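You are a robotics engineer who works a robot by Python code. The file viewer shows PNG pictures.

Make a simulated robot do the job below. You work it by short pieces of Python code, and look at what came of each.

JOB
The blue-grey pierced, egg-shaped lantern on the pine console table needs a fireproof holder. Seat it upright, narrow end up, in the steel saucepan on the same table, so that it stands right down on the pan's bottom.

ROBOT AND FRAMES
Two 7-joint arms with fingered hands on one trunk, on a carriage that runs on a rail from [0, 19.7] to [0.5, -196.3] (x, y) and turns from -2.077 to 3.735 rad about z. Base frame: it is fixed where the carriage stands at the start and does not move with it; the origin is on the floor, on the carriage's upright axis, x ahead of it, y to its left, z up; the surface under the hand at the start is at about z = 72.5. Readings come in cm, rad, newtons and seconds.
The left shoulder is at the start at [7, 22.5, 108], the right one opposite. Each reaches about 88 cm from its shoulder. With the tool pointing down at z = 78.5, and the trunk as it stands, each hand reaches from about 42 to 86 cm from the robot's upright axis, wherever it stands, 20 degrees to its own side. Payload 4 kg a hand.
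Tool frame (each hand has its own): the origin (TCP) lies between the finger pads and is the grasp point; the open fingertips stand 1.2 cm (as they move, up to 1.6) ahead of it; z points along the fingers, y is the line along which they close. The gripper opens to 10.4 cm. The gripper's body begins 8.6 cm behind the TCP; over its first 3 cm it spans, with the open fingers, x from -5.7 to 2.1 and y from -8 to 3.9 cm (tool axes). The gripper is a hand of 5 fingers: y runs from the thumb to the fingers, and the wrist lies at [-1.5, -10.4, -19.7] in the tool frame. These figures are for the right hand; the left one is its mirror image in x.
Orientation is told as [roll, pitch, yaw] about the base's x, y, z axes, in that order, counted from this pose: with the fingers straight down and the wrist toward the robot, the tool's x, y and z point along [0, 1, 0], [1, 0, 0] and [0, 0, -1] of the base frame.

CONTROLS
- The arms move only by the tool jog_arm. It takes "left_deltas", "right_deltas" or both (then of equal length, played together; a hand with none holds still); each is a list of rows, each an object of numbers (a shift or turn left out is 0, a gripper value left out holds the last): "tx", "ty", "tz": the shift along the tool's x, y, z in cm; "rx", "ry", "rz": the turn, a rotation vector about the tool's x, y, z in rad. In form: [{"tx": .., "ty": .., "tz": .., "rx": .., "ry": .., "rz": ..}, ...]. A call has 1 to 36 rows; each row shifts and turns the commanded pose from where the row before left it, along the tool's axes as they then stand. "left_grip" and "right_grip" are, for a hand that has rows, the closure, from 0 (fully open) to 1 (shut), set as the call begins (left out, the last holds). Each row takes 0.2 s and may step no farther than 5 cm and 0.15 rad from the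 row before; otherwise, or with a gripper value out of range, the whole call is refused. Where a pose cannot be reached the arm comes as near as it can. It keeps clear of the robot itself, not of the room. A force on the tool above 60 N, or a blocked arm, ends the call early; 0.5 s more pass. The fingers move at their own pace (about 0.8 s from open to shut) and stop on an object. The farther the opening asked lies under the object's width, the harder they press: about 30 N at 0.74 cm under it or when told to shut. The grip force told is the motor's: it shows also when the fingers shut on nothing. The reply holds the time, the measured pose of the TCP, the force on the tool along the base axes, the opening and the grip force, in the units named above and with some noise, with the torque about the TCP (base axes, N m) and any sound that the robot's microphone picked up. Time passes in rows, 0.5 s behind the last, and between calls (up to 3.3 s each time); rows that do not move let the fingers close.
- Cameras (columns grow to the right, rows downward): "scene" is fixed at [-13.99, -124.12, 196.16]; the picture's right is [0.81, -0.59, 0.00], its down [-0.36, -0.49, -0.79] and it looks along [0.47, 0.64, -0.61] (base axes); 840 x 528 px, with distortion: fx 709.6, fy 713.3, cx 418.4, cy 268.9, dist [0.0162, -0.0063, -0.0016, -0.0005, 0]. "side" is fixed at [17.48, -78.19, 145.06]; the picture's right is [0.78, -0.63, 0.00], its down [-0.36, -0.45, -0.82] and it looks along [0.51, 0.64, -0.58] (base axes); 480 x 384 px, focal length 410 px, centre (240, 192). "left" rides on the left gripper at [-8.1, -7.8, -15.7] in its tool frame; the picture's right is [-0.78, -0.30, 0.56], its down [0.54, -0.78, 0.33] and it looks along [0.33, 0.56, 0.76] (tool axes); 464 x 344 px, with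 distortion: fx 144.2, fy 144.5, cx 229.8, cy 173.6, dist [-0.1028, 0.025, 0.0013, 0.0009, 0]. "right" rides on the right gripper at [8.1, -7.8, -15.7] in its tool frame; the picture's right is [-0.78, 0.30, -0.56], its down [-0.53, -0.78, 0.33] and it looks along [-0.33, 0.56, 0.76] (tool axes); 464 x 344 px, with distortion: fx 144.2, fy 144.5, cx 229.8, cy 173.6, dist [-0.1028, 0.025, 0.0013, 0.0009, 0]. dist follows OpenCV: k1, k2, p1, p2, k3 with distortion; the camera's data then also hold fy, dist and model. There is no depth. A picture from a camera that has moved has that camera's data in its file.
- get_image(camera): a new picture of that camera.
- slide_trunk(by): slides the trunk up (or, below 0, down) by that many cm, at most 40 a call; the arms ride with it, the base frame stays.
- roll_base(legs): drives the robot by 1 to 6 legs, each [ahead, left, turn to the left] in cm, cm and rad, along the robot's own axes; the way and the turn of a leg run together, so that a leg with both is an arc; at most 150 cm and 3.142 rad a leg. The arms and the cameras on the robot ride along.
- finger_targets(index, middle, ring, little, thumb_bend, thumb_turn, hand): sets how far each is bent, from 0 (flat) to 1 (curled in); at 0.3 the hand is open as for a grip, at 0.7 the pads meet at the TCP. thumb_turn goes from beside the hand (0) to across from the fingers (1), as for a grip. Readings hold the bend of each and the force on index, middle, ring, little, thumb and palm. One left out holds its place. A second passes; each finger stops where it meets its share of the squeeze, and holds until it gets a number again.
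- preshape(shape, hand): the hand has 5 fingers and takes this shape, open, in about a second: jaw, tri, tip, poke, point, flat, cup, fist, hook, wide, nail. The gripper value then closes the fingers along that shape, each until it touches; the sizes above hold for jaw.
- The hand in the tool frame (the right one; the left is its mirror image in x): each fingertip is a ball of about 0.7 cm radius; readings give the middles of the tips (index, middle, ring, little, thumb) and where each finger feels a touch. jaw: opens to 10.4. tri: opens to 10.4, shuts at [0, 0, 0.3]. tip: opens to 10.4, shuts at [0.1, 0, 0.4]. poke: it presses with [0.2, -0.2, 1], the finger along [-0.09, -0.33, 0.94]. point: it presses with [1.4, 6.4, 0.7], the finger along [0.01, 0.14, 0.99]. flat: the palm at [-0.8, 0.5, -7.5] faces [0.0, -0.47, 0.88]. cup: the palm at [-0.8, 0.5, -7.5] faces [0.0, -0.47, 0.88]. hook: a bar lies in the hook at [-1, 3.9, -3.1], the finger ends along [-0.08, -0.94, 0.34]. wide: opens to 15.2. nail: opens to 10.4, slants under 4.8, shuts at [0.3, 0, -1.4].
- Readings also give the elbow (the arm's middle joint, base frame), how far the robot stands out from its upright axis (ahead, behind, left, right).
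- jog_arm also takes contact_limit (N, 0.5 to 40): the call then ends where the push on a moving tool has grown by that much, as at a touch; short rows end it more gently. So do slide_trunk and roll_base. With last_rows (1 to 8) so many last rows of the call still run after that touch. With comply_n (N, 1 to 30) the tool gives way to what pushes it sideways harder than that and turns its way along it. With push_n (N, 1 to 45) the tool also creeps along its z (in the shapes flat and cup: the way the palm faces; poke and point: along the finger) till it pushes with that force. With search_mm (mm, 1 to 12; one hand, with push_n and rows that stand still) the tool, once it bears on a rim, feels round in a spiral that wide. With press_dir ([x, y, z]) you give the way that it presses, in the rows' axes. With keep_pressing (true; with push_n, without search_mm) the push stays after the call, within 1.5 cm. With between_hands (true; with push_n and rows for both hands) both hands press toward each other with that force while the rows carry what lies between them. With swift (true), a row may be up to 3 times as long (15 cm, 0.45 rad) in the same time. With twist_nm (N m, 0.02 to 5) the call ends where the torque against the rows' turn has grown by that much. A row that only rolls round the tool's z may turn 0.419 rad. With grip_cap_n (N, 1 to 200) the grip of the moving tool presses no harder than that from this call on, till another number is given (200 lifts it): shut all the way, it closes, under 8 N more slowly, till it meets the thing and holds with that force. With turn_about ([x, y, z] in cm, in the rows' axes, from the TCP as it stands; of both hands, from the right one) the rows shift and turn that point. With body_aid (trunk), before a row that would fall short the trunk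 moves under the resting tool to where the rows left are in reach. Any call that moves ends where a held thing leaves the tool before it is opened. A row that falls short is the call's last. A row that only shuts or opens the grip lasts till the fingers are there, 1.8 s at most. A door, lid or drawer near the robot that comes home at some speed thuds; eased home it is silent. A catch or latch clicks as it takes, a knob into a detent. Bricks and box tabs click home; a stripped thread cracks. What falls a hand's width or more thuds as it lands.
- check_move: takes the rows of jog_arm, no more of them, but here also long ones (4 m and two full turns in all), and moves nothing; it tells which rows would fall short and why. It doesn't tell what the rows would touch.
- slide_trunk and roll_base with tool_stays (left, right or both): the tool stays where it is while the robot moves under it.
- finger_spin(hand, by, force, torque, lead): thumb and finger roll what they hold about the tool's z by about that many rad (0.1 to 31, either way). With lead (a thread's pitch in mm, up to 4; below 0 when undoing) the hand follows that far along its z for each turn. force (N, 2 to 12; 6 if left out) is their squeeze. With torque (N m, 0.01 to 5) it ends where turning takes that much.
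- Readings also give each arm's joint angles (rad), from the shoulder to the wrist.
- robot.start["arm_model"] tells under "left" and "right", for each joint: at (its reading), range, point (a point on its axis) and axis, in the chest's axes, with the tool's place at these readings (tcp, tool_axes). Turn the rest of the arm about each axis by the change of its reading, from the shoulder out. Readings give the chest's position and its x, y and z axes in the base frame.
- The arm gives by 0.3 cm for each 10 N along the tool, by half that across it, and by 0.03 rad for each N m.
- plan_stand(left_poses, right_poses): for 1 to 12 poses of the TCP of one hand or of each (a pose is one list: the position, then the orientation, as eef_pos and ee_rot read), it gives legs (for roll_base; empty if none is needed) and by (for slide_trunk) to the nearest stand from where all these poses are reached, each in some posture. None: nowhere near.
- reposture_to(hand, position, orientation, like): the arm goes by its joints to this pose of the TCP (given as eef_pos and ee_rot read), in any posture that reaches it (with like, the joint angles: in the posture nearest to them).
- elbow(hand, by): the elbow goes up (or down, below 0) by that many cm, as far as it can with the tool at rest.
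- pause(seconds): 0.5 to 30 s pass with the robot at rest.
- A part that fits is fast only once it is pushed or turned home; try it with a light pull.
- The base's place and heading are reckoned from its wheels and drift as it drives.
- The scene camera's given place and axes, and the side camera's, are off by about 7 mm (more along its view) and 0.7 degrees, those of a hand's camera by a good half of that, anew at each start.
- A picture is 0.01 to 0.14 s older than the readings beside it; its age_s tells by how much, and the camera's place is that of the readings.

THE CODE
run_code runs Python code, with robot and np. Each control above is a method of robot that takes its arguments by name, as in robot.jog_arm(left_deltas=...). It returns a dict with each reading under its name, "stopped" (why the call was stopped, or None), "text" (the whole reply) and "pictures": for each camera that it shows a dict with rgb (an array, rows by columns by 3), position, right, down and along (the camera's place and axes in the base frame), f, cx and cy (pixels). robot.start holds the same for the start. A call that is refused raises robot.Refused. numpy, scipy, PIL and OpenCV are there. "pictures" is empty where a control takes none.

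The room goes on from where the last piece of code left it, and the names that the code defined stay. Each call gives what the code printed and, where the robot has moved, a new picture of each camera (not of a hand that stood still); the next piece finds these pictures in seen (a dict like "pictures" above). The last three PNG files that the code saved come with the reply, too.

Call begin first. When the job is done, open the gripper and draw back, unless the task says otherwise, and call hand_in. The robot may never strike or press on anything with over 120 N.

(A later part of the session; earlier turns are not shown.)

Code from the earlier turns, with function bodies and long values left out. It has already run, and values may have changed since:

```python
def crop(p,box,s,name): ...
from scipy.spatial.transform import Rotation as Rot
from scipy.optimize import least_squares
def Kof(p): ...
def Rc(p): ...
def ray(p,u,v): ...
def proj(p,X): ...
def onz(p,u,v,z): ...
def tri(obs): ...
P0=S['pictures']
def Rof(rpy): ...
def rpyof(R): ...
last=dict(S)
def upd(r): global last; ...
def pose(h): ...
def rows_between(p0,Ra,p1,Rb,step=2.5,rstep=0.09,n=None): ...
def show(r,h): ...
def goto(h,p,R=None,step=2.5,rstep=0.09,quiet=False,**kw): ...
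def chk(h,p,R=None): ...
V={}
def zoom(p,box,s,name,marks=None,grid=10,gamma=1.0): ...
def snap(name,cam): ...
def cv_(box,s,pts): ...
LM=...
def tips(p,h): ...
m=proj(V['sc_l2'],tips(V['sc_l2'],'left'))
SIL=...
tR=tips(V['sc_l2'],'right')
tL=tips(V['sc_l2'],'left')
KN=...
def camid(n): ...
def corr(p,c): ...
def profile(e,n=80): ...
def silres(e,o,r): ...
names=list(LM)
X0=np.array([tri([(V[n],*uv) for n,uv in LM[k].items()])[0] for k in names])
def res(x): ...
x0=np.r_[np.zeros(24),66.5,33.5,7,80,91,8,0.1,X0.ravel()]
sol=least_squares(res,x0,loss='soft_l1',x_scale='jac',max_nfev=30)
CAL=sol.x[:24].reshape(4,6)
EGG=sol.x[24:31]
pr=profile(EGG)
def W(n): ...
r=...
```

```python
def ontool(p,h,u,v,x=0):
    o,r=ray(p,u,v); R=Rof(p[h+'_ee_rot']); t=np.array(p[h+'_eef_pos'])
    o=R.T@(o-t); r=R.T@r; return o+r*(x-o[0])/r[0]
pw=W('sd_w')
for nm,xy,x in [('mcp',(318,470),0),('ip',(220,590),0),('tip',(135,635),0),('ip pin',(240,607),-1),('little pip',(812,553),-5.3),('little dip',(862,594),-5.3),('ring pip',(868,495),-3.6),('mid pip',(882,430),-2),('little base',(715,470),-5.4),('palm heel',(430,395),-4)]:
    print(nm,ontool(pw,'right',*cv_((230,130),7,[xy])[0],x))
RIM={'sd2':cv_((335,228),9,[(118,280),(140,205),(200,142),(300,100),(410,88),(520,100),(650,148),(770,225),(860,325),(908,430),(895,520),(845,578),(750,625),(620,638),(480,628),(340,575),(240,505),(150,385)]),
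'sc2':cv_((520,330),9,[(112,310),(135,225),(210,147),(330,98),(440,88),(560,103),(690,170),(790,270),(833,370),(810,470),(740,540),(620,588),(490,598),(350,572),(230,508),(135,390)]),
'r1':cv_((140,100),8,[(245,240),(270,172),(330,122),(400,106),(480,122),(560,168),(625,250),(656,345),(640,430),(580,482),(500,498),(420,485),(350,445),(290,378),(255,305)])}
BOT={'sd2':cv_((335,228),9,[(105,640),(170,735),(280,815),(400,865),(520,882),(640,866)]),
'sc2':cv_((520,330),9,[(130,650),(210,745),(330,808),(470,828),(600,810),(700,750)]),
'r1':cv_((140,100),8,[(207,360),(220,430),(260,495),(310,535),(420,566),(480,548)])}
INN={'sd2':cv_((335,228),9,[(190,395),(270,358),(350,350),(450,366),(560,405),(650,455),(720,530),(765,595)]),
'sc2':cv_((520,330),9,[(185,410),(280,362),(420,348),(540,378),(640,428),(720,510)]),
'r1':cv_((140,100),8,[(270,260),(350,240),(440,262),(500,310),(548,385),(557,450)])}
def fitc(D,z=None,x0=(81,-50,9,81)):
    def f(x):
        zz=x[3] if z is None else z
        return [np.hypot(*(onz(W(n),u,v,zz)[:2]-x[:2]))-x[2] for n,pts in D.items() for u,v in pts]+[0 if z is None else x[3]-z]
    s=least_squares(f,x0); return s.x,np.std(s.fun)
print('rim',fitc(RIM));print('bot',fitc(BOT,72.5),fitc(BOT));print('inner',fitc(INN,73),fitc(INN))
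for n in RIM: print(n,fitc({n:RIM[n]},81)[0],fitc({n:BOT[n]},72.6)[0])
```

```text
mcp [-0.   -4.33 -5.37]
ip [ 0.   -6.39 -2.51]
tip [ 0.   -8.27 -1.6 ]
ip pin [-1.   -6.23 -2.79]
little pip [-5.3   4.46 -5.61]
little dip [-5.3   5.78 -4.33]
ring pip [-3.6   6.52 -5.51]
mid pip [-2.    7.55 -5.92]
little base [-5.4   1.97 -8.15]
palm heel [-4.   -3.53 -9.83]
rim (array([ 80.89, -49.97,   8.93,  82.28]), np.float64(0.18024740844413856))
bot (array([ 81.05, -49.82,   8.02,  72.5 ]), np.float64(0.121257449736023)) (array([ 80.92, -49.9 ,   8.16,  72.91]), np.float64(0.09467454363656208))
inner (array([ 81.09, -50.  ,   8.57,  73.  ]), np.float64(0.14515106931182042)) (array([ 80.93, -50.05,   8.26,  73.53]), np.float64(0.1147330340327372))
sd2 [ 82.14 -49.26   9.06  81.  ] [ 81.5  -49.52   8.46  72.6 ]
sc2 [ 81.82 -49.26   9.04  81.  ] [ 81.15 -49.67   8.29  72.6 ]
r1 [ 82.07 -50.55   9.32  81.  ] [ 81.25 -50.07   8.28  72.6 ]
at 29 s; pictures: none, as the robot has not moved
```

```python
pr=profile(EGG,120); pr=pr[pr[:,1]>72]
poly=np.vstack([pr,pr[::-1]*[-1,1]]); poly=poly-[0,EGG[4]]   # top at origin, z up
tg=np.gradient(poly,axis=0); ok=np.linalg.norm(tg,axis=1)>1e-9; poly=poly[ok]; tg=tg[ok]
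nn=np.c_[tg[:,1],-tg[:,0]]; nn/=np.linalg.norm(nn,axis=1)[:,None]; hh=(poly*nn).sum(1)
def sdf(Q):
    D=np.atleast_2d(Q)@nn.T-hh; i=D.argmax(1); return D.max(1),nn[i],poly[i]
def toegg(P,ya,zt,phi):
    # P tool (y,z); egg top at (ya,zt); phi: egg's up axis leans toward +y
    P=np.atleast_2d(P)-[ya,zt]; up=np.array([np.sin(phi),-np.cos(phi)]); ex=np.array([np.cos(phi),np.sin(phi)])
    return np.c_[P@ex,P@up]
def chain(pts,rad,n=8):
    P=[];R=[]
    for i in range(len(pts)-1):
        for t in np.linspace(0,1,n): P.append(np.array(pts[i])*(1-t)+np.array(pts[i+1])*t);R.append(rad[i]*(1-t)+rad[i+1]*t)
    return np.array(P),np.array(R)
TH=[[(-4.33,-5.37),(-6.35,-2.55),(-8.3,-1.45)],[(-4.33,-5.37),(-5.8,-2.25),(-6.81,-0.28)],[(-4.33,-5.37),(-5.45,-2.1),(-5.95,0.25)]]
FI=[[(3.2,-7.6),(7.0,-5.4),(8.1,-3.2),(8.28,-1.27)],[(3.2,-7.6),(6.1,-4.3),(6.8,-2.1),(6.82,-0.14)],[(3.2,-7.6),(5.6,-3.9),(6.1,-1.6),(5.92,0.4)]]
def interp(A,s): A=np.array(A); i=min(int(s),1); return A[i]*(1-(s-i))+A[i+1]*(s-i)
fixedP,fixedR=chain([(-3.5,-9.5),(-4.33,-5.37)],[1.4,1.25]); a,b=chain([(-3,-9.4),(3.5,-5.9)],[0,0]); fixedP=np.vstack([fixedP,a]);fixedR=np.r_[fixedR,b]
CH_T=[chain(interp(TH,s),[1.25,0.92,0.7]) for s in np.linspace(0,2,31)]
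CH_F=[chain(interp(FI,s),[0.95,0.85,0.75,0.7]) for s in np.linspace(0,2,31)]
def evalg(ya,zt,phi):
    cl=(sdf(toegg(fixedP,ya,zt,phi))[0]-fixedR).min()
    if cl<0: return None
    out=[]
    for CH in (CH_T,CH_F):
        for k,(P,R) in enumerate(CH):
            d,n,q=sdf(toegg(P,ya,zt,phi)); d=d-R
            if d.min()<=0: break
        else: return None
        if k==0: return None
        i=d.argmin(); out.append((np.degrees(np.arcsin(n[i,1])),q[i],k/15,i/(len(P)-1)))
    return out,cl
for ph in (-30,-20,-10,0,10,20,30):
    best=None
    for ya in np.arange(-3,5,0.25):
        for zt in np.arange(-8,-4,0.25):
            o=evalg(ya,zt,np.radians(ph))
            if o:
                s=(o[0][0][0]+o[0][1][0])/2
                if best is None or s<best[0]: best=(s,ya,zt,o)
    print(ph,best and (round(best[0],1),best[1],best[2],[(round(a,1),q,round(k,2),round(i,2)) for a,q,k,i in best[3][0]],round(best[3][1],2)))
```

```text
-30 (np.float64(30.5), np.float64(-2.5), np.float64(-4.25), [(np.float64(47.5), array([-3.56, -1.55]), 2.0, np.float64(0.67)), (np.float64(13.4), array([ 7.11, -8.21]), 0.07, np.float64(1.0))], np.float64(0.72))
-20 (np.float64(27.2), np.float64(-1.5), np.float64(-5.0), [(np.float64(37.3), array([-4.64, -2.75]), 2.0, np.float64(0.73)), (np.float64(17.1), array([ 6.82, -7.14]), 0.27, np.float64(1.0))], np.float64(0.6))
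-10 (np.float64(23.9), np.float64(-0.25), np.float64(-5.5), [(np.float64(27.0), array([-5.81, -4.62]), 2.0, np.float64(0.93)), (np.float64(20.8), array([ 6.47, -6.12]), 0.33, np.float64(1.0))], np.float64(0.71))
0 (np.float64(21.1), np.float64(1.25), np.float64(-6.25), [(np.float64(18.7), array([-6.68, -6.7 ]), 1.87, np.float64(1.0)), (np.float64(23.6), array([ 6.19, -5.42]), 0.2, np.float64(1.0))], np.float64(0.22))
10 (np.float64(21.9), np.float64(2.5), np.float64(-6.0), [(np.float64(15.5), array([-6.96, -7.6 ]), 1.6, np.float64(1.0)), (np.float64(28.2), array([ 5.68, -4.37]), 0.27, np.float64(1.0))], np.float64(0.19))
20 (np.float64(22.7), np.float64(3.75), np.float64(-5.75), [(np.float64(11.4), array([-7.25, -8.84]), 1.13, np.float64(1.0)), (np.float64(33.9), array([ 5.03, -3.29]), 0.2, np.float64(1.0))], np.float64(0.06))
30 (np.float64(25.3), np.float64(4.75), np.float64(-4.75), [(np.float64(8.9), array([-7.4 , -9.65]), 0.87, np.float64(1.0)), (np.float64(41.8), array([ 4.16, -2.16]), 0.27, np.float64(1.0))], np.float64(0.65))
at 29 s; pictures: none, as the robot has not moved
```

```python
V['l0']=P0['left']
print('vase top',tri([(W('sc2'),379.5,83),(W('l0'),76,101)]))
Rg=Rof([0,0,0.45]); E=np.array([EGG[0],EGG[1],0])
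pg=E-1.0*Rg[:,1]-0.3*Rg[:,0]; print(pg)
r=goto('left',[54,28,99],Rg,contact_limit=8,quiet=True); print(r['stopped'])
r=upd(robot.preshape(shape='wide',hand='left'))
print(chk('left',pg+[0,0,95],Rg)); print(chk('left',pg+[0,0,84],Rg))
r=goto('left',pg+[0,0,95],Rg,contact_limit=5,left_grip=0)
robot.pause(seconds=0.5)
snap('l4','left');snap('sd4','side');snap('sc4','scene')
def eggpts(e=None,nz=14,na=36):
    e=EGG if e is None else e; pr=profile(e); pr=pr[pr[:,1]>=72.5]; pr=pr[np.linspace(0,len(pr)-1,nz).astype(int)]
    a=np.linspace(0,2*np.pi,na,endpoint=False)
    return np.array([[e[0]+r*np.cos(t),e[1]+r*np.sin(t),z] for r,z in pr for t in a])
zoom(V['l4'],(150,90,370,320),4.5,'a.png',marks=[('red',proj(W('l4'),eggpts()))],gamma=0.8)
zoom(V['sd4'],(70,40,210,190),7,'b.png',gamma=0.8)
```

```text
vase top (array([ 84.44,  31.63, 121.09]), [0.21, 0.21])
[66.41 33.51  0.  ]
None
every row is in reach
left fingertips at the last pose, as now bent (base frame): [[74.2, 36.5, 96.3], [73.4, 38.1, 96.1], [72.7, 39.6, 96.5], [71.4, 40.9, 98.6], [59.1, 30.0, 96.5]]
every row is in reach
left fingertips at the last pose, as now bent (base frame): [[74.1, 36.6, 85.3], [73.4, 38.1, 85.1], [72.6, 39.6, 85.5], [71.4, 40.9, 87.5], [59.0, 30.0, 85.4]]
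stopped: None | t 40.5
   left eef_pos [66.68, 33.5, 95.17]
   left ee_rot [0.0, 0.003, 0.455]
   left ft_force [-0.2, -0.3, -0.5]
   left moment [0.03, -0.01, 0.0]
   left gripper_width 15.19
   left gripper_force 0.0
   left bend [0.14, 0.16, 0.13, 0.0, 0.0, 1.0]
   left finger forces [0.0, 0.0, 0.0, 0.0, 0.0, 0.0]
   left joint angles [1.532, 0.878, -1.34, 1.524, 0.97, -1.459, 1.066]
   left elbow [30.23, 47.44, 108.67]
   base [0.26, 0.1, -0.004] chest [-0.08, -0.04, 108.98]
at 41 s; pictures: scene, left, side, a.png, b.png
```

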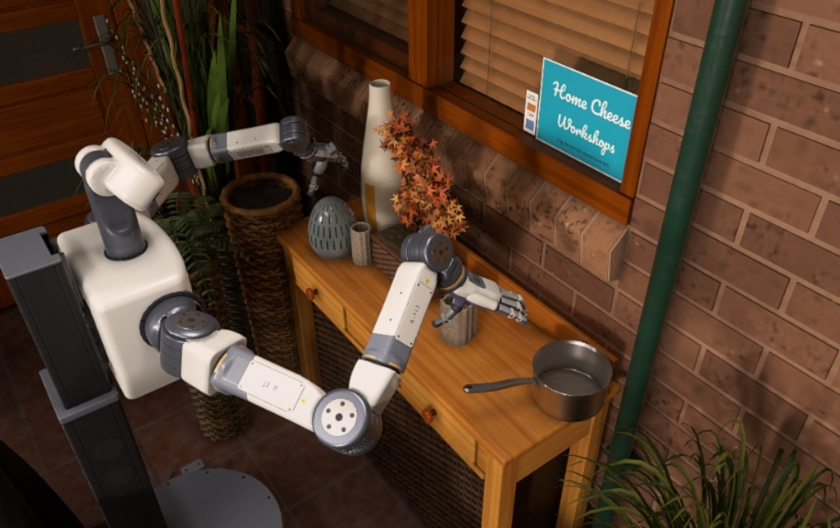

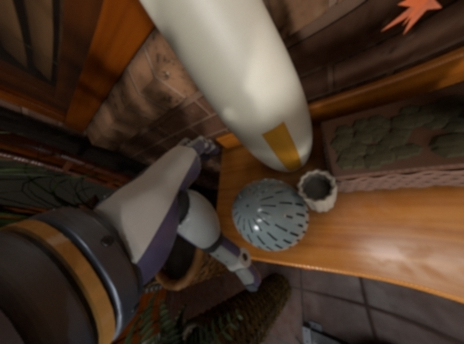

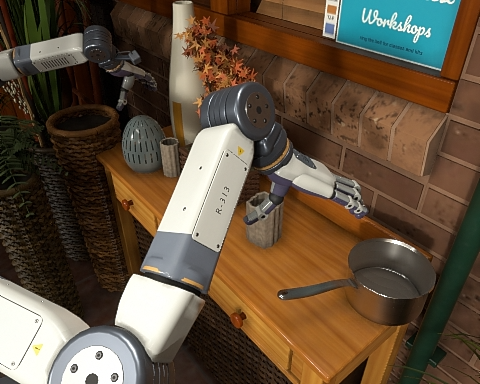

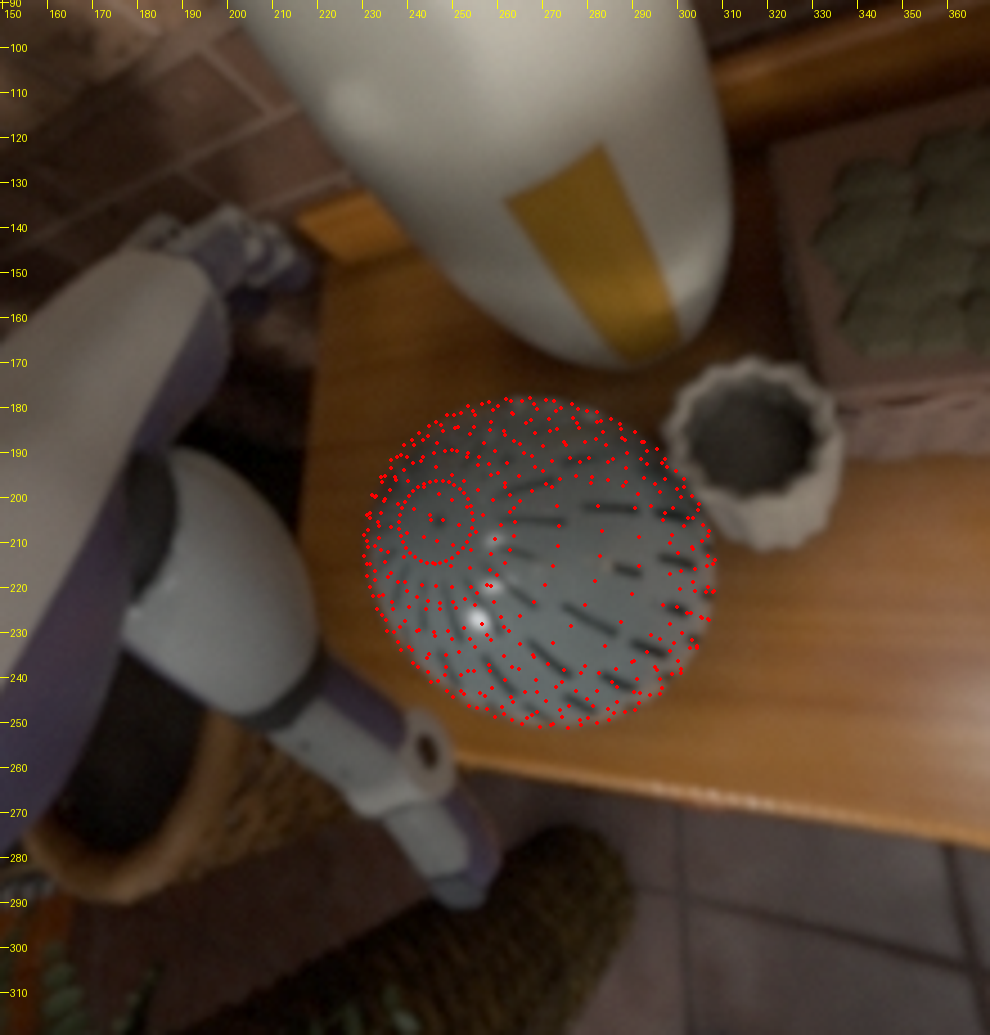

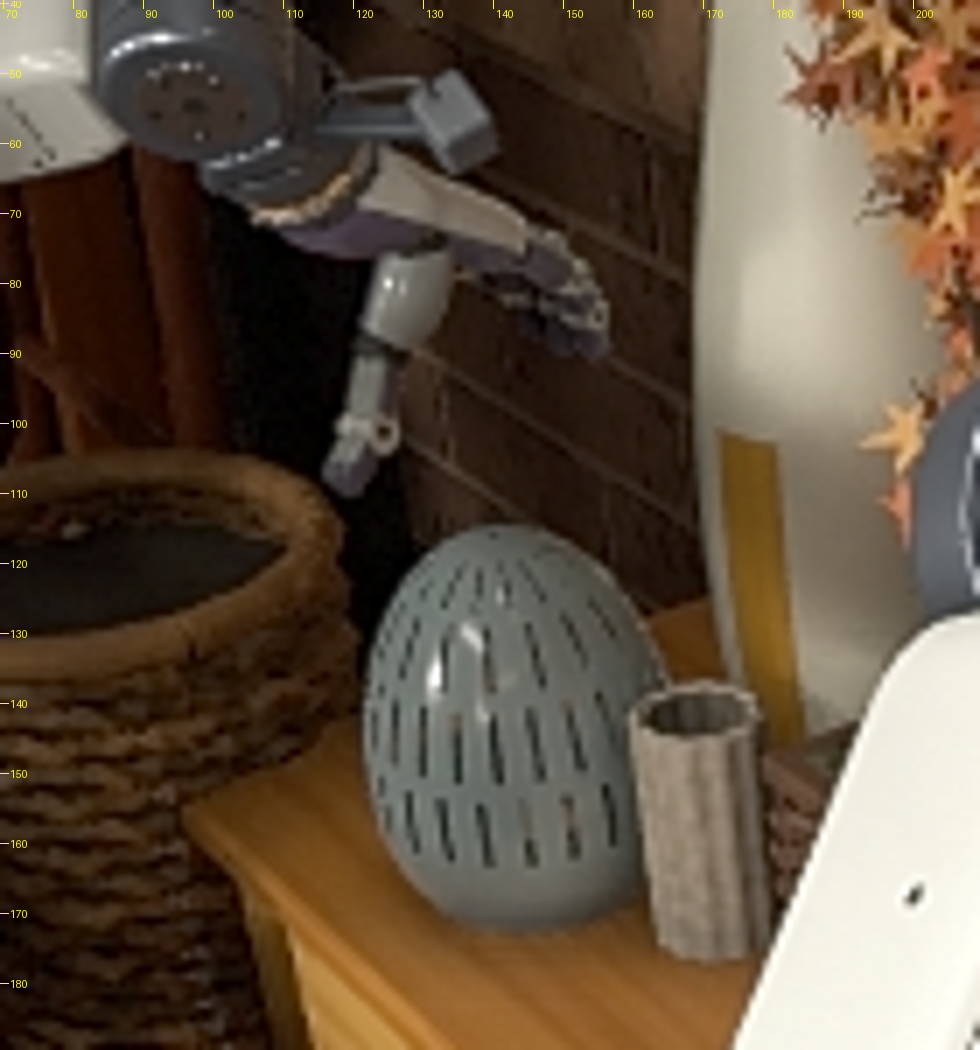

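```python
def mean(h,n=4):
    P=[];O=[];F=[];M=[]
    for i in range(n):
        r=upd(robot.pause(seconds=0.5)); P.append(r[h+'_eef_pos']);O.append(r[h+'_ee_rot']);F.append(r[h+'_ft_force']);M.append(r[h+'_moment'])
    last[h+'_eef_pos']=np.mean(P,0); last[h+'_ee_rot']=np.mean(O,0)
    print('mean',h,np.mean(P,0),np.round(np.mean(O,0),3).tolist(),'F',np.mean(F,0),'M',np.round(np.mean(M,0),3).tolist(),'w',r[h+'_gripper_width'],r[h+'_finger forces'])
    return np.mean(F,0)
F0=mean('left')
r=goto('left',pg+[0,0,86.5],Rg,step=1.0,contact_limit=3,quiet=True);print(r['stopped'])
mean('left')
if not r['stopped']:
    r=goto('left',pg+[0,0,83.3],Rg,step=0.15,contact_limit=2.5)
    print(r['text'])
mean('left')
snap('l5','left');snap('sd5','side');snap('sc5','scene')
zoom(V['l5'],(150,90,370,320),4.5,'a.png',gamma=0.8)
zoom(V['sd5'],(80,70,200,190),8,'b.png',gamma=0.8)
```

```text
mean left [66.67 33.5  95.17] [0.0, 0.003, 0.455] F [-0.08 -0.2  -0.12] M [0.0, 0.008, 0.008] w 15.19 [0.0, 0.1, 0.1, 0.1, 0.0, 0.0]
None
mean left [66.3  33.54 86.32] [0.002, 0.002, 0.446] F [-0.1   0.08  0.23] M [-0.005, 0.01, -0.003] w 15.19 [0.0, 0.0, 0.1, 0.0, 0.1, 0.0]
stopped: None | t 53.7
   left eef_pos [66.18, 33.59, 83.46]
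   left ee_rot [0.002, 0.002, 0.446]
   left ft_force [0.4, -0.5, -0.2]
   left moment [-0.08, 0.02, -0.02]
   left gripper_width 15.19
   left gripper_force 0.0
   left bend [0.14, 0.16, 0.13, 0.0, 0.0, 1.0]
   left finger forces [0.0, 0.0, 0.0, 0.0, 0.1, 0.0]
   left joint angles [1.333, 0.892, -1.401, 1.534, 0.834, -1.265, 1.176]
   left elbow [29.19, 47.94, 104.08]
   base [0.26, 0.1, -0.004] chest [-0.0, 0.03, 109.25]
time_s: 53.7
left_eef_pos: [66.18, 33.59, 83.46]
left_ee_rot: [0.002, 0.002, 0.446]
left_ft_force: [0.4, -0.5, -0.2]
left_moment: [-0.08, 0.02, -0.02]
left_gripper_width: 15.19
left_gripper_force: 0.0
left_shape: wide
left_bend: [0.14, 0.16, 0.13, 0.0, 0.0, 1.0]
left_finger forces: [0.0, 0.0, 0.0, 0.0, 0.1, 0.0]
left_fingertips: [[-0.67, 8.21, -1.55], [1.13, 8.29, -1.31], [2.77, 8.41, -1.68], [4.56, 7.84, -3.79], [-0.06, -8.43, -1.49]]
left_joint angles: [1.333, 0.892, -1.401, 1.534, 0.834, -1.265, 1.176]
left_elbow: [29.19, 47.94, 104.08]
right_eef_pos: [56.07, -44.96, 104.12]
right_ee_rot: [-0.003, 0.002, -0.448]
right_ft_force: [-0.7, 0.1, 0.4]
right_moment: [-0.02, 0.0, 0.01]
right_gripper_width: 15.2
right_gripper_force: 0.0
right_shape: wide
right_bend: [0.14, 0.16, 0.13, 0.0, 0.0, 1.0]
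right_finger forces: [0.1, 0.0, 0.0, 0.0, 0.0, 0.1]
right_fingertips: [[0.6, 8.28, -1.35], [-1.19, 8.28, -1.27], [-2.66, 8.34, -1.77], [-4.61, 7.8, -3.78], [-0.02, -8.26, -1.51]]
right_joint angles: [1.309, 1.171, -0.778, 1.73, 1.031, -1.705, 0.775]
right_elbow: [21.27, -53.48, 107.01]
left joints allow a turn about the tool's z of: [2.094, -1.92]
trunk travel left (down, up): [-58.3, 35.7]
robot x, y, heading: [0.26, 0.1, -0.004]
stands out: [75.1, 22.8, 54.9, 218.3]
chest position: [-0.0, 0.03, 109.25]
chest axes: [[1.0, 0.0, 0.0], [0.0, 1.0, 0.0], [0.0, 0.0, 1.0]]
mean left [66.19 33.61 83.44] [0.002, 0.002, 0.446] F [ 0.23 -0.38  0.28] M [0.012, -0.008, 0.018] w 15.19 [0.1, 0.0, 0.0, 0.0, 0.0, 0.1]
at 56 s; pictures: scene, left, side, a.png, b.png
```

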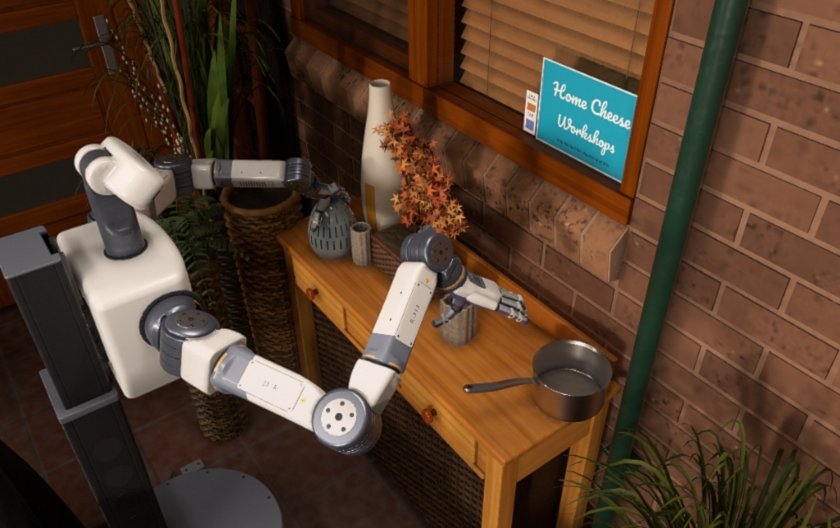

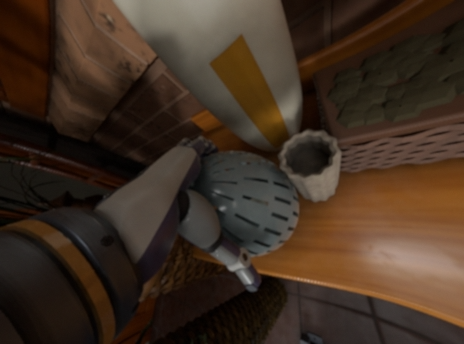

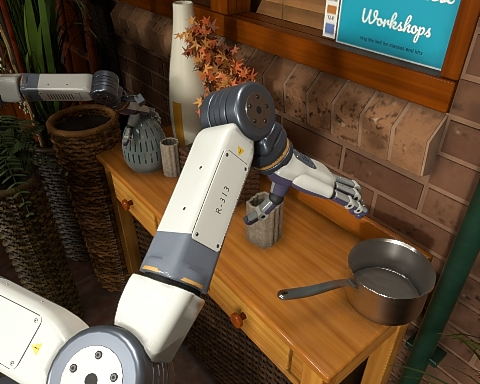

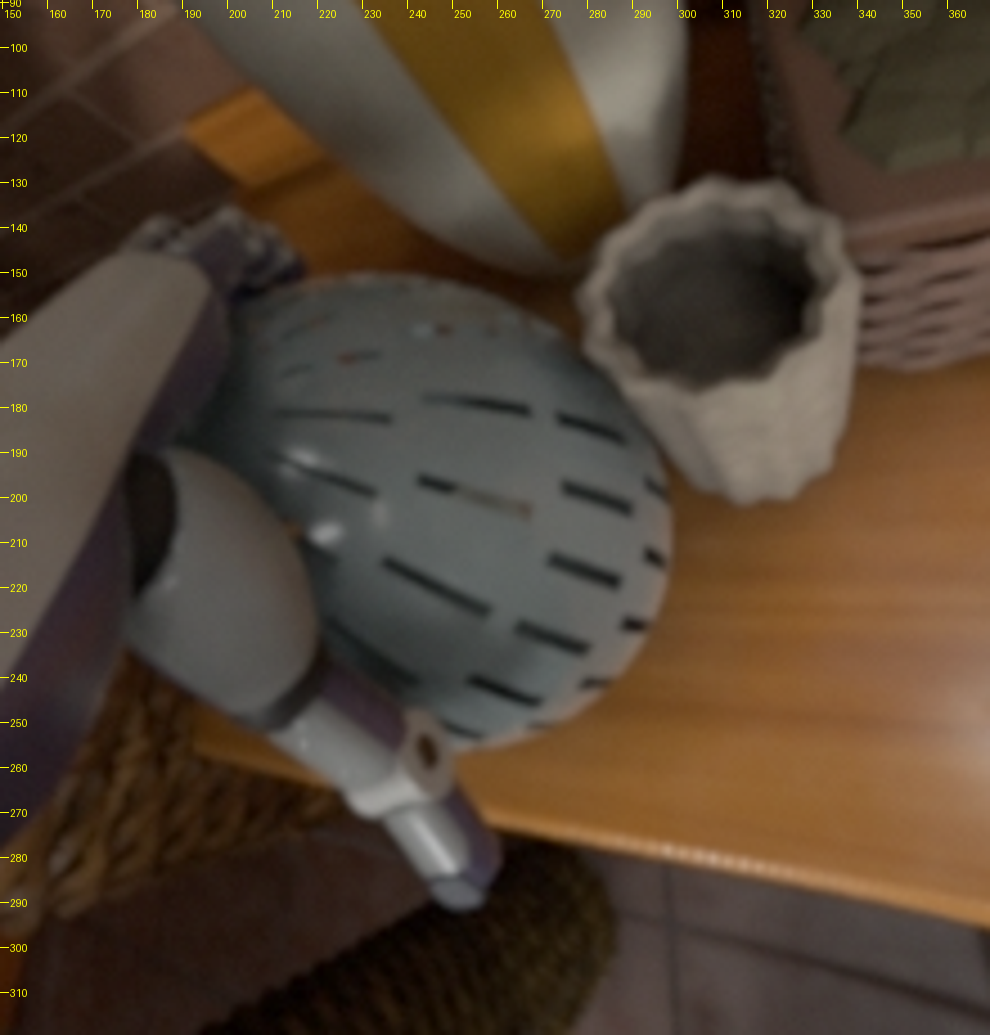

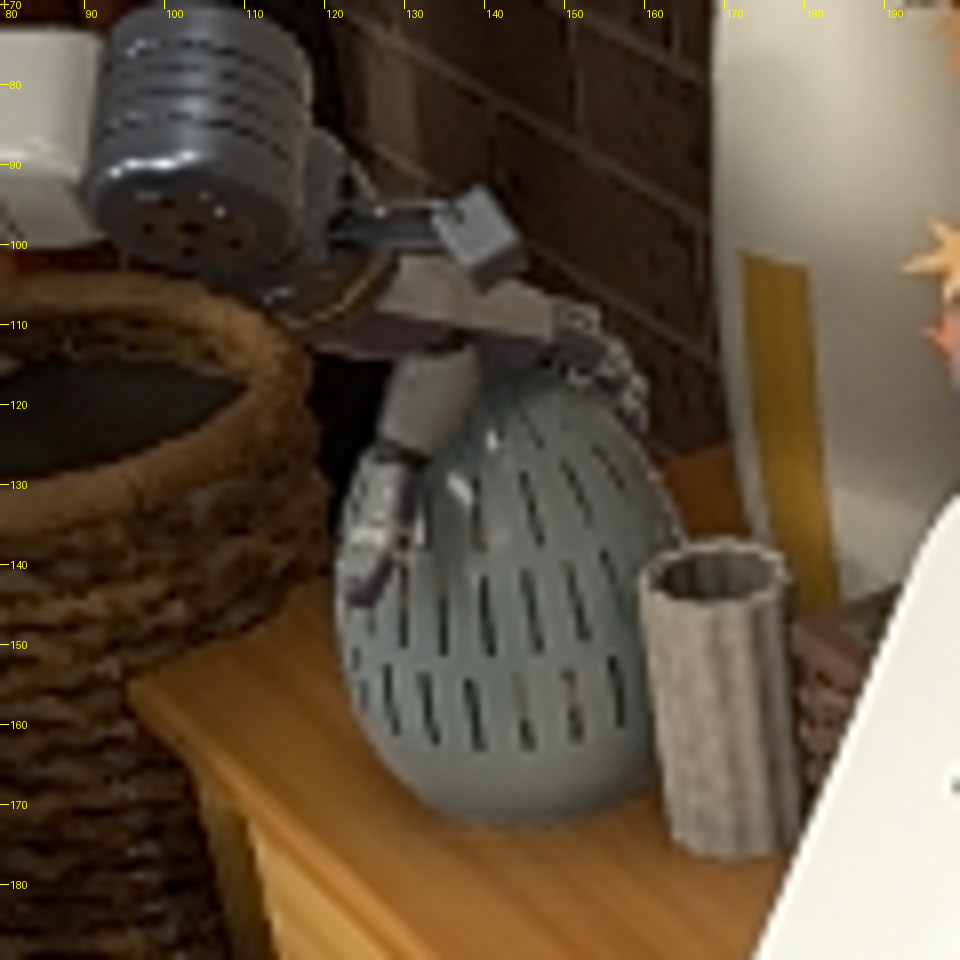

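```python
r=upd(robot.jog_arm(left_deltas=[{'tz':0.08}]*20,contact_limit=2))
show(r,'left'); print([l for l in r['text'].split('\n') if 'touch' in l or 'sound' in l])
mean('left')
print(last['text'])
snap('l6','left')
zoom(V['l6'],(150,90,370,320),4.5,'a.png',marks=[('red',proj(W('l6'),eggpts()))],gamma=0.8)
```

```text
stopped: stopped in row 13 (left hand): the force on the tool changed by as much as was asked; the commanded pose now lies on the row's line, as far along as the tool got | t 58.9
   left eef_pos [66.24, 33.38, 82.72]
   left ee_rot [0.002, 0.002, 0.446]
   left ft_force [-0.9, -1.2, 0.0]
   left moment [0.0, 0.01, -0.01]
   left gripper_width 15.19
   left gripper_force 0.0
   left bend [0.14, 0.16, 0.13, 0.0, 0.0, 1.0]
   left finger forces [0.0, 0.0, 0.0, 0.1, 1.0, 0.0]
   left joint angles [1.319, 0.89, -1.401, 1.532, 0.824, -1.257, 1.183]
   left elbow [29.47, 47.79, 103.87]
   base [0.26, 0.1, -0.004] chest [-0.03, 0.02, 109.25]
['left_touch: [-, -, -, -, [0.45, -3.59, -4.81]]']
mean left [66.25 33.39 82.72] [0.002, 0.0, 0.446] F [-0.52 -0.    0.72] M [0.003, -0.032, -0.002] w 15.19 [0.0, 0.1, 0.1, 0.1, 1.1, 0.0]
time_s: 60.9
left_eef_pos: [66.25, 33.39, 82.72]
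left_ee_rot: [0.002, 0.0, 0.446]
left_ft_force: [-0.3, 0.0, -0.3]
left_mean force: [-0.74, -0.2, 0.22]
left_moment: [0.02, -0.06, 0.0]
left_gripper_width: 15.19
left_gripper_force: 0.0
left_shape: wide
left_bend: [0.14, 0.16, 0.13, 0.0, 0.0, 1.0]
left_finger forces: [0.0, 0.1, 0.1, 0.1, 1.1, 0.0]
left_fingertips: [[-0.67, 8.21, -1.55], [1.13, 8.29, -1.31], [2.77, 8.41, -1.68], [4.56, 7.84, -3.79], [0.03, -8.33, -1.55]]
left_touch: [-, -, -, -, [0.46, -3.66, -4.82]]
left_joint angles: [1.319, 0.89, -1.401, 1.532, 0.824, -1.255, 1.183]
left_elbow: [29.47, 47.79, 103.87]
right_eef_pos: [56.03, -44.99, 103.94]
right_ee_rot: [-0.003, 0.002, -0.448]
right_ft_force: [-0.5, 0.6, 0.9]
right_mean force: [-0.64, -0.15, 0.17]
right_moment: [0.01, 0.01, -0.03]
right_gripper_width: 15.2
right_gripper_force: 0.0
right_shape: wide
right_bend: [0.14, 0.16, 0.13, 0.0, 0.0, 1.0]
right_finger forces: [0.0, 0.0, 0.0, 0.1, 0.0, 0.0]
right_fingertips: [[0.6, 8.28, -1.35], [-1.19, 8.28, -1.27], [-2.66, 8.34, -1.77], [-4.61, 7.8, -3.78], [-0.02, -8.26, -1.51]]
right_joint angles: [1.309, 1.171, -0.778, 1.73, 1.031, -1.705, 0.775]
right_elbow: [21.55, -53.14, 106.91]
trunk travel left (down, up): [-58.7, 35.3]
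robot x, y, heading: [0.26, 0.1, -0.004]
stands out: [75.0, 22.8, 54.8, 218.3]
chest position: [-0.02, 0.02, 109.25]
chest axes: [[1.0, 0.0, 0.0002], [0.0, 1.0, 0.0001], [-0.0002, -0.0001, 1.0]]
at 61 s; pictures: scene, left, side, a.png
```

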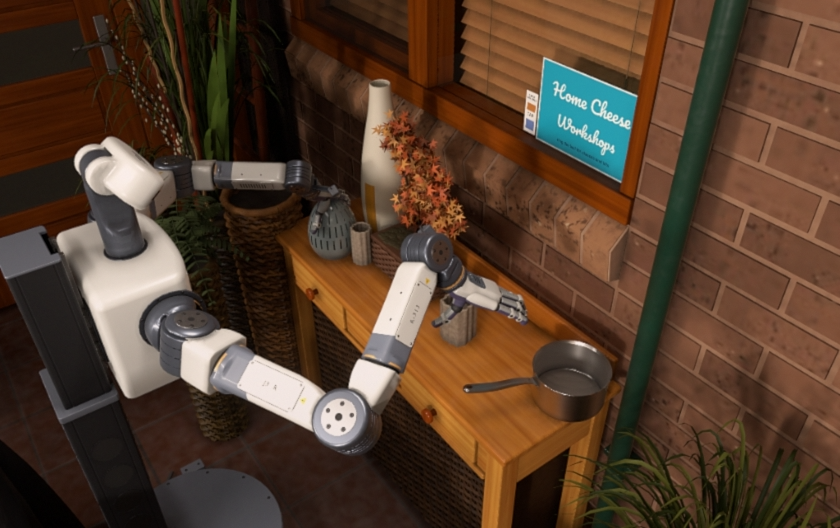

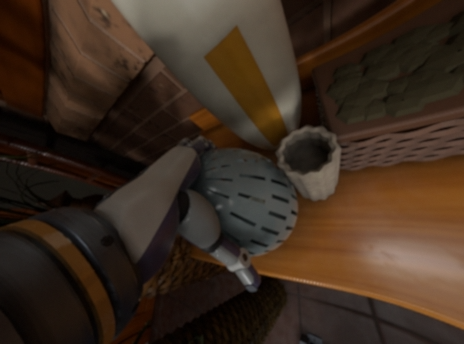

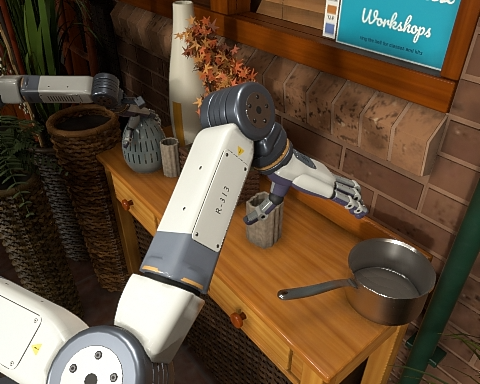

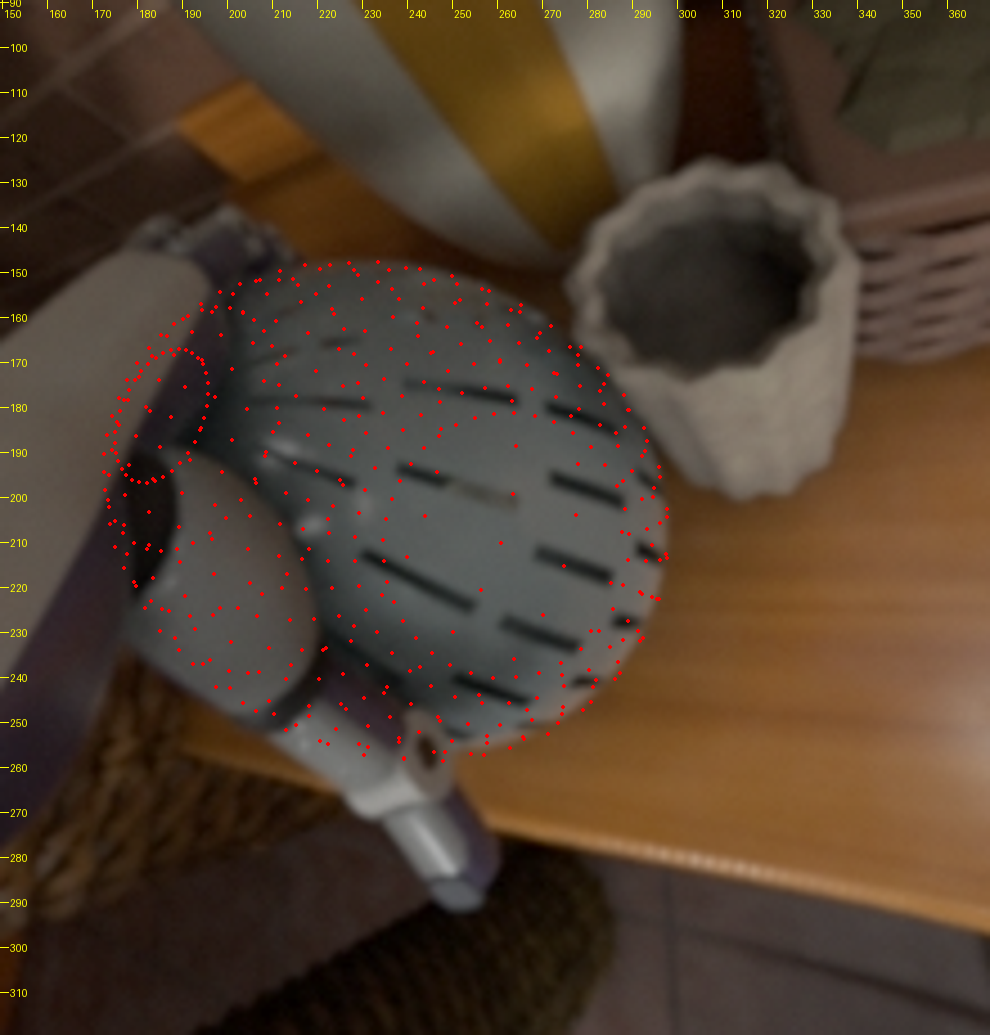

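```python
def st(r,h='left'):
    print('stopped:',r['stopped'],'t',r['time_s'])
    for l in r['text'].split('\n'):
        if (l.startswith(h) and not any(s in l for s in ('joint','elbow','shape'))) or 'sound' in l or 'heard' in l: print('  ',l)
r=upd(robot.jog_arm(left_deltas=[{'tz':-0.15}]*2))
r=upd(robot.jog_arm(left_deltas=[{}]*8,left_grip=1,grip_cap_n=7)); st(r)
r=upd(robot.pause(seconds=1)); st(r)
snap('l7','left');snap('sd7','side')
zoom(V['l7'],(150,90,370,320),4.5,'a.png',marks=[('red',proj(W('l7'),eggpts()))],gamma=0.8)
zoom(V['sd7'],(80,70,200,190),8,'b.png',gamma=0.8)
```

```text
stopped: None t 64.3
   left_eef_pos: [66.52, 33.55, 83.37]
   left_ee_rot: [-0.001, -0.011, 0.444]
   left_ft_force: [2.0, 1.8, 4.4]
   left_mean force: [1.65, 0.77, 1.87]
   left_moment: [0.09, -0.26, -0.09]
   left_gripper_width: 12.93
   left_gripper_force: 7.6
   left_bend: [0.23, 0.23, 0.25, 0.2, 0.0, 1.0]
   left_finger forces: [3.4, 1.8, 0.8, 0.0, 2.6, 0.0]
   left_fingertips: [[-0.65, 7.15, -0.47], [1.11, 7.19, -0.4], [2.77, 6.76, -0.42], [4.28, 6.44, -2.36], [0.02, -7.04, -0.45]]
   left_touch: [[-0.57, 6.79, -0.43], [1.08, 6.69, -0.2], [2.64, 6.26, -0.12], -, [0.29, -3.73, -4.87]]
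stopped: None t 65.3
   left_eef_pos: [66.49, 33.55, 83.37]
   left_ee_rot: [-0.001, -0.011, 0.444]
   left_ft_force: [2.0, 0.9, 3.0]
   left_mean force: [1.83, 2.07, 3.88]
   left_moment: [0.14, -0.27, 0.05]
   left_gripper_width: 12.93
   left_gripper_force: 6.6
   left_bend: [0.23, 0.23, 0.25, 0.2, 0.0, 1.0]
   left_finger forces: [3.2, 1.9, 0.9, 0.1, 3.3, 0.1]
   left_fingertips: [[-0.61, 7.1, -0.61], [1.11, 7.19, -0.4], [2.88, 6.71, -0.47], [4.28, 6.44, -2.36], [-0.01, -7.06, -0.55]]
   left_touch: [[-0.59, 6.72, -0.41], [1.09, 6.74, -0.25], [2.65, 6.23, -0.14], -, [0.35, -3.65, -4.91]]
at 65 s; pictures: scene, left, side, a.png, b.png
```

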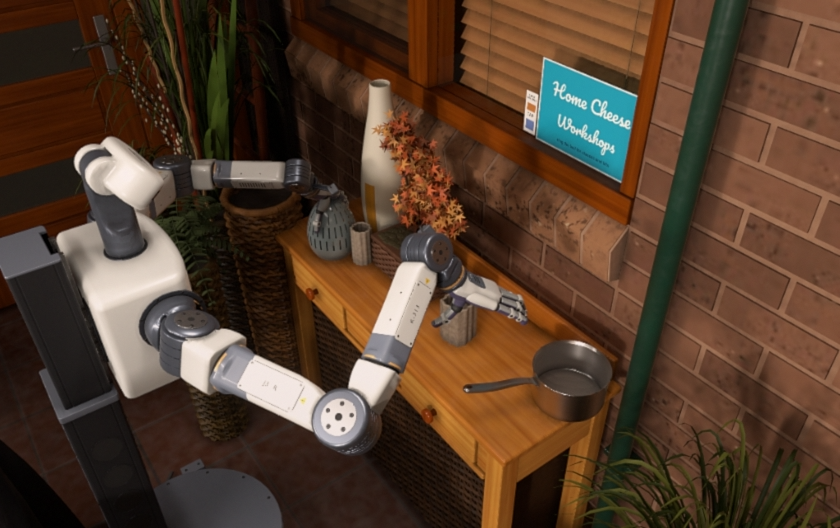

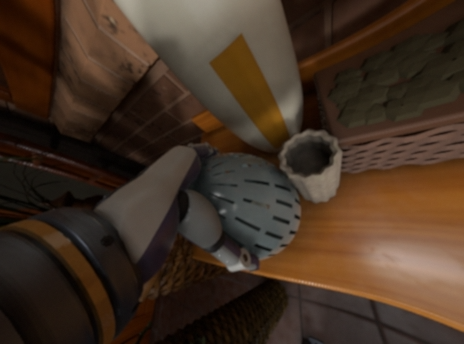

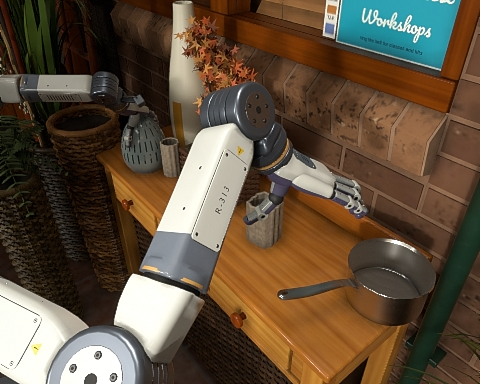

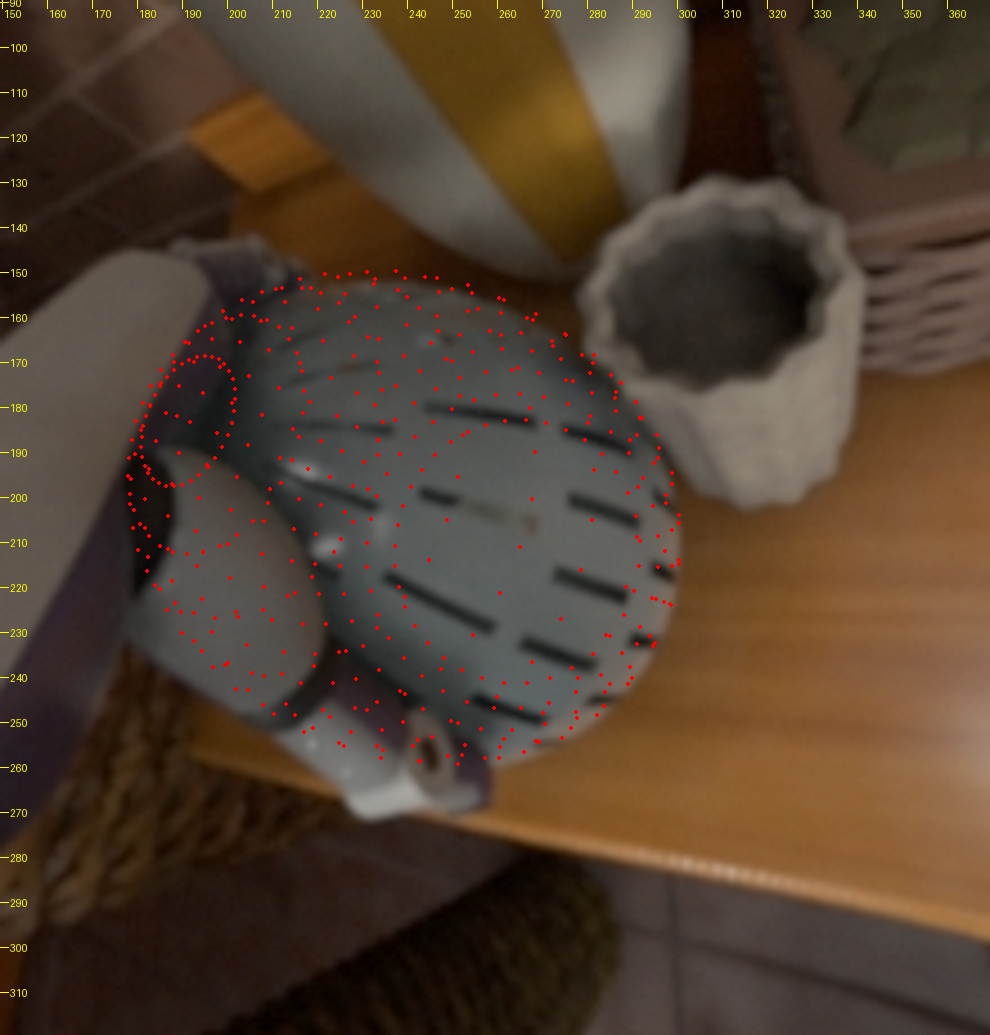

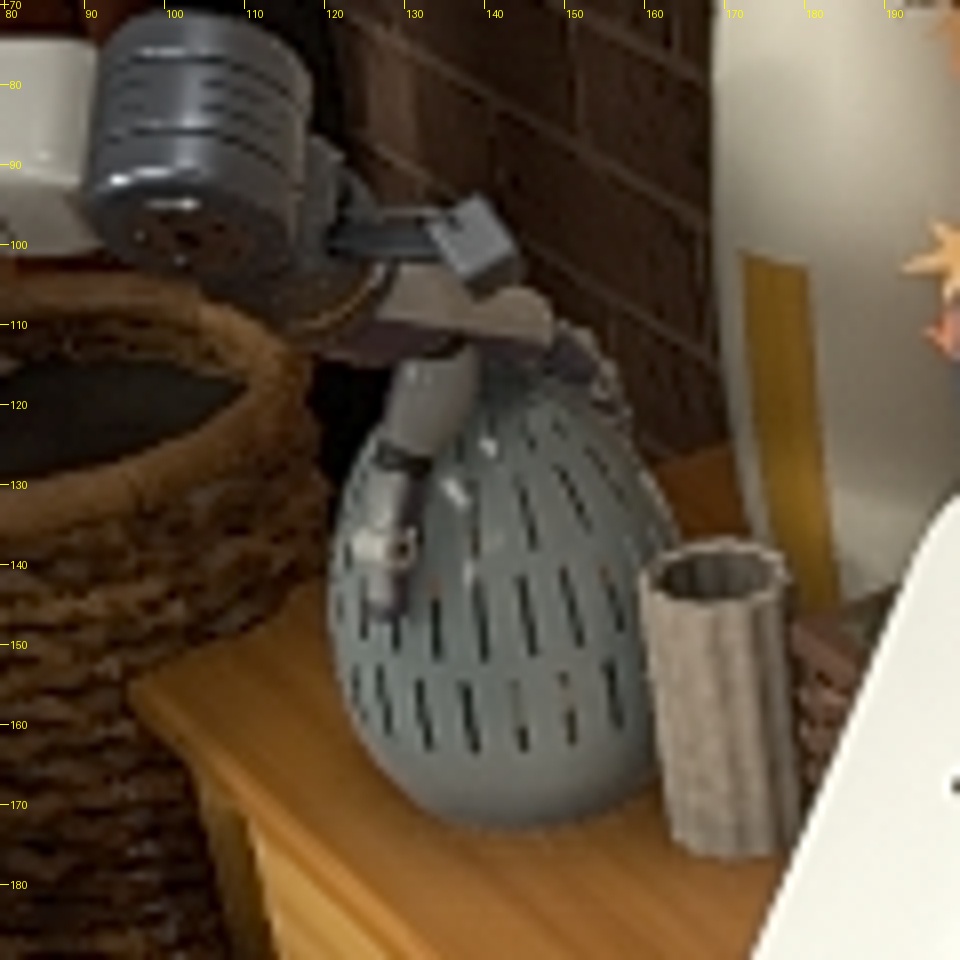

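```python
r=upd(robot.jog_arm(left_deltas=[{}]*5,left_grip=0)); st(r)
mean('left',3)
snap('l8','left')
zoom(V['l8'],(150,90,370,320),4.5,'a.png',marks=[('red',proj(W('l8'),eggpts()))],gamma=0.8)
```

```text
stopped: None t 68.1
   left_eef_pos: [66.39, 33.68, 83.35]
   left_ee_rot: [-0.001, -0.015, 0.446]
   left_ft_force: [-1.9, -0.8, 1.2]
   left_mean force: [-1.08, -0.61, 1.03]
   left_moment: [0.03, -0.05, 0.0]
   left_gripper_width: 15.19
   left_gripper_force: 0.0
   left_bend: [0.14, 0.16, 0.13, 0.0, 0.0, 1.0]
   left_finger forces: [0.0, 0.1, 0.1, 0.1, 2.1, 0.0]
   left_fingertips: [[-0.65, 8.2, -1.37], [1.06, 8.21, -1.37], [2.79, 8.37, -1.66], [4.6, 7.8, -3.83], [-0.14, -8.37, -1.65]]
   left_touch: [-, -, -, -, [0.41, -3.57, -4.93]]
mean left [66.4  33.66 83.35] [0.001, -0.015, 0.447] F [-1.47 -1.33  0.83] M [0.05, -0.047, 0.013] w 15.23 [0.0, 0.1, 0.0, 0.1, 2.2, 0.0]
at 70 s; pictures: scene, left, side, a.png
```

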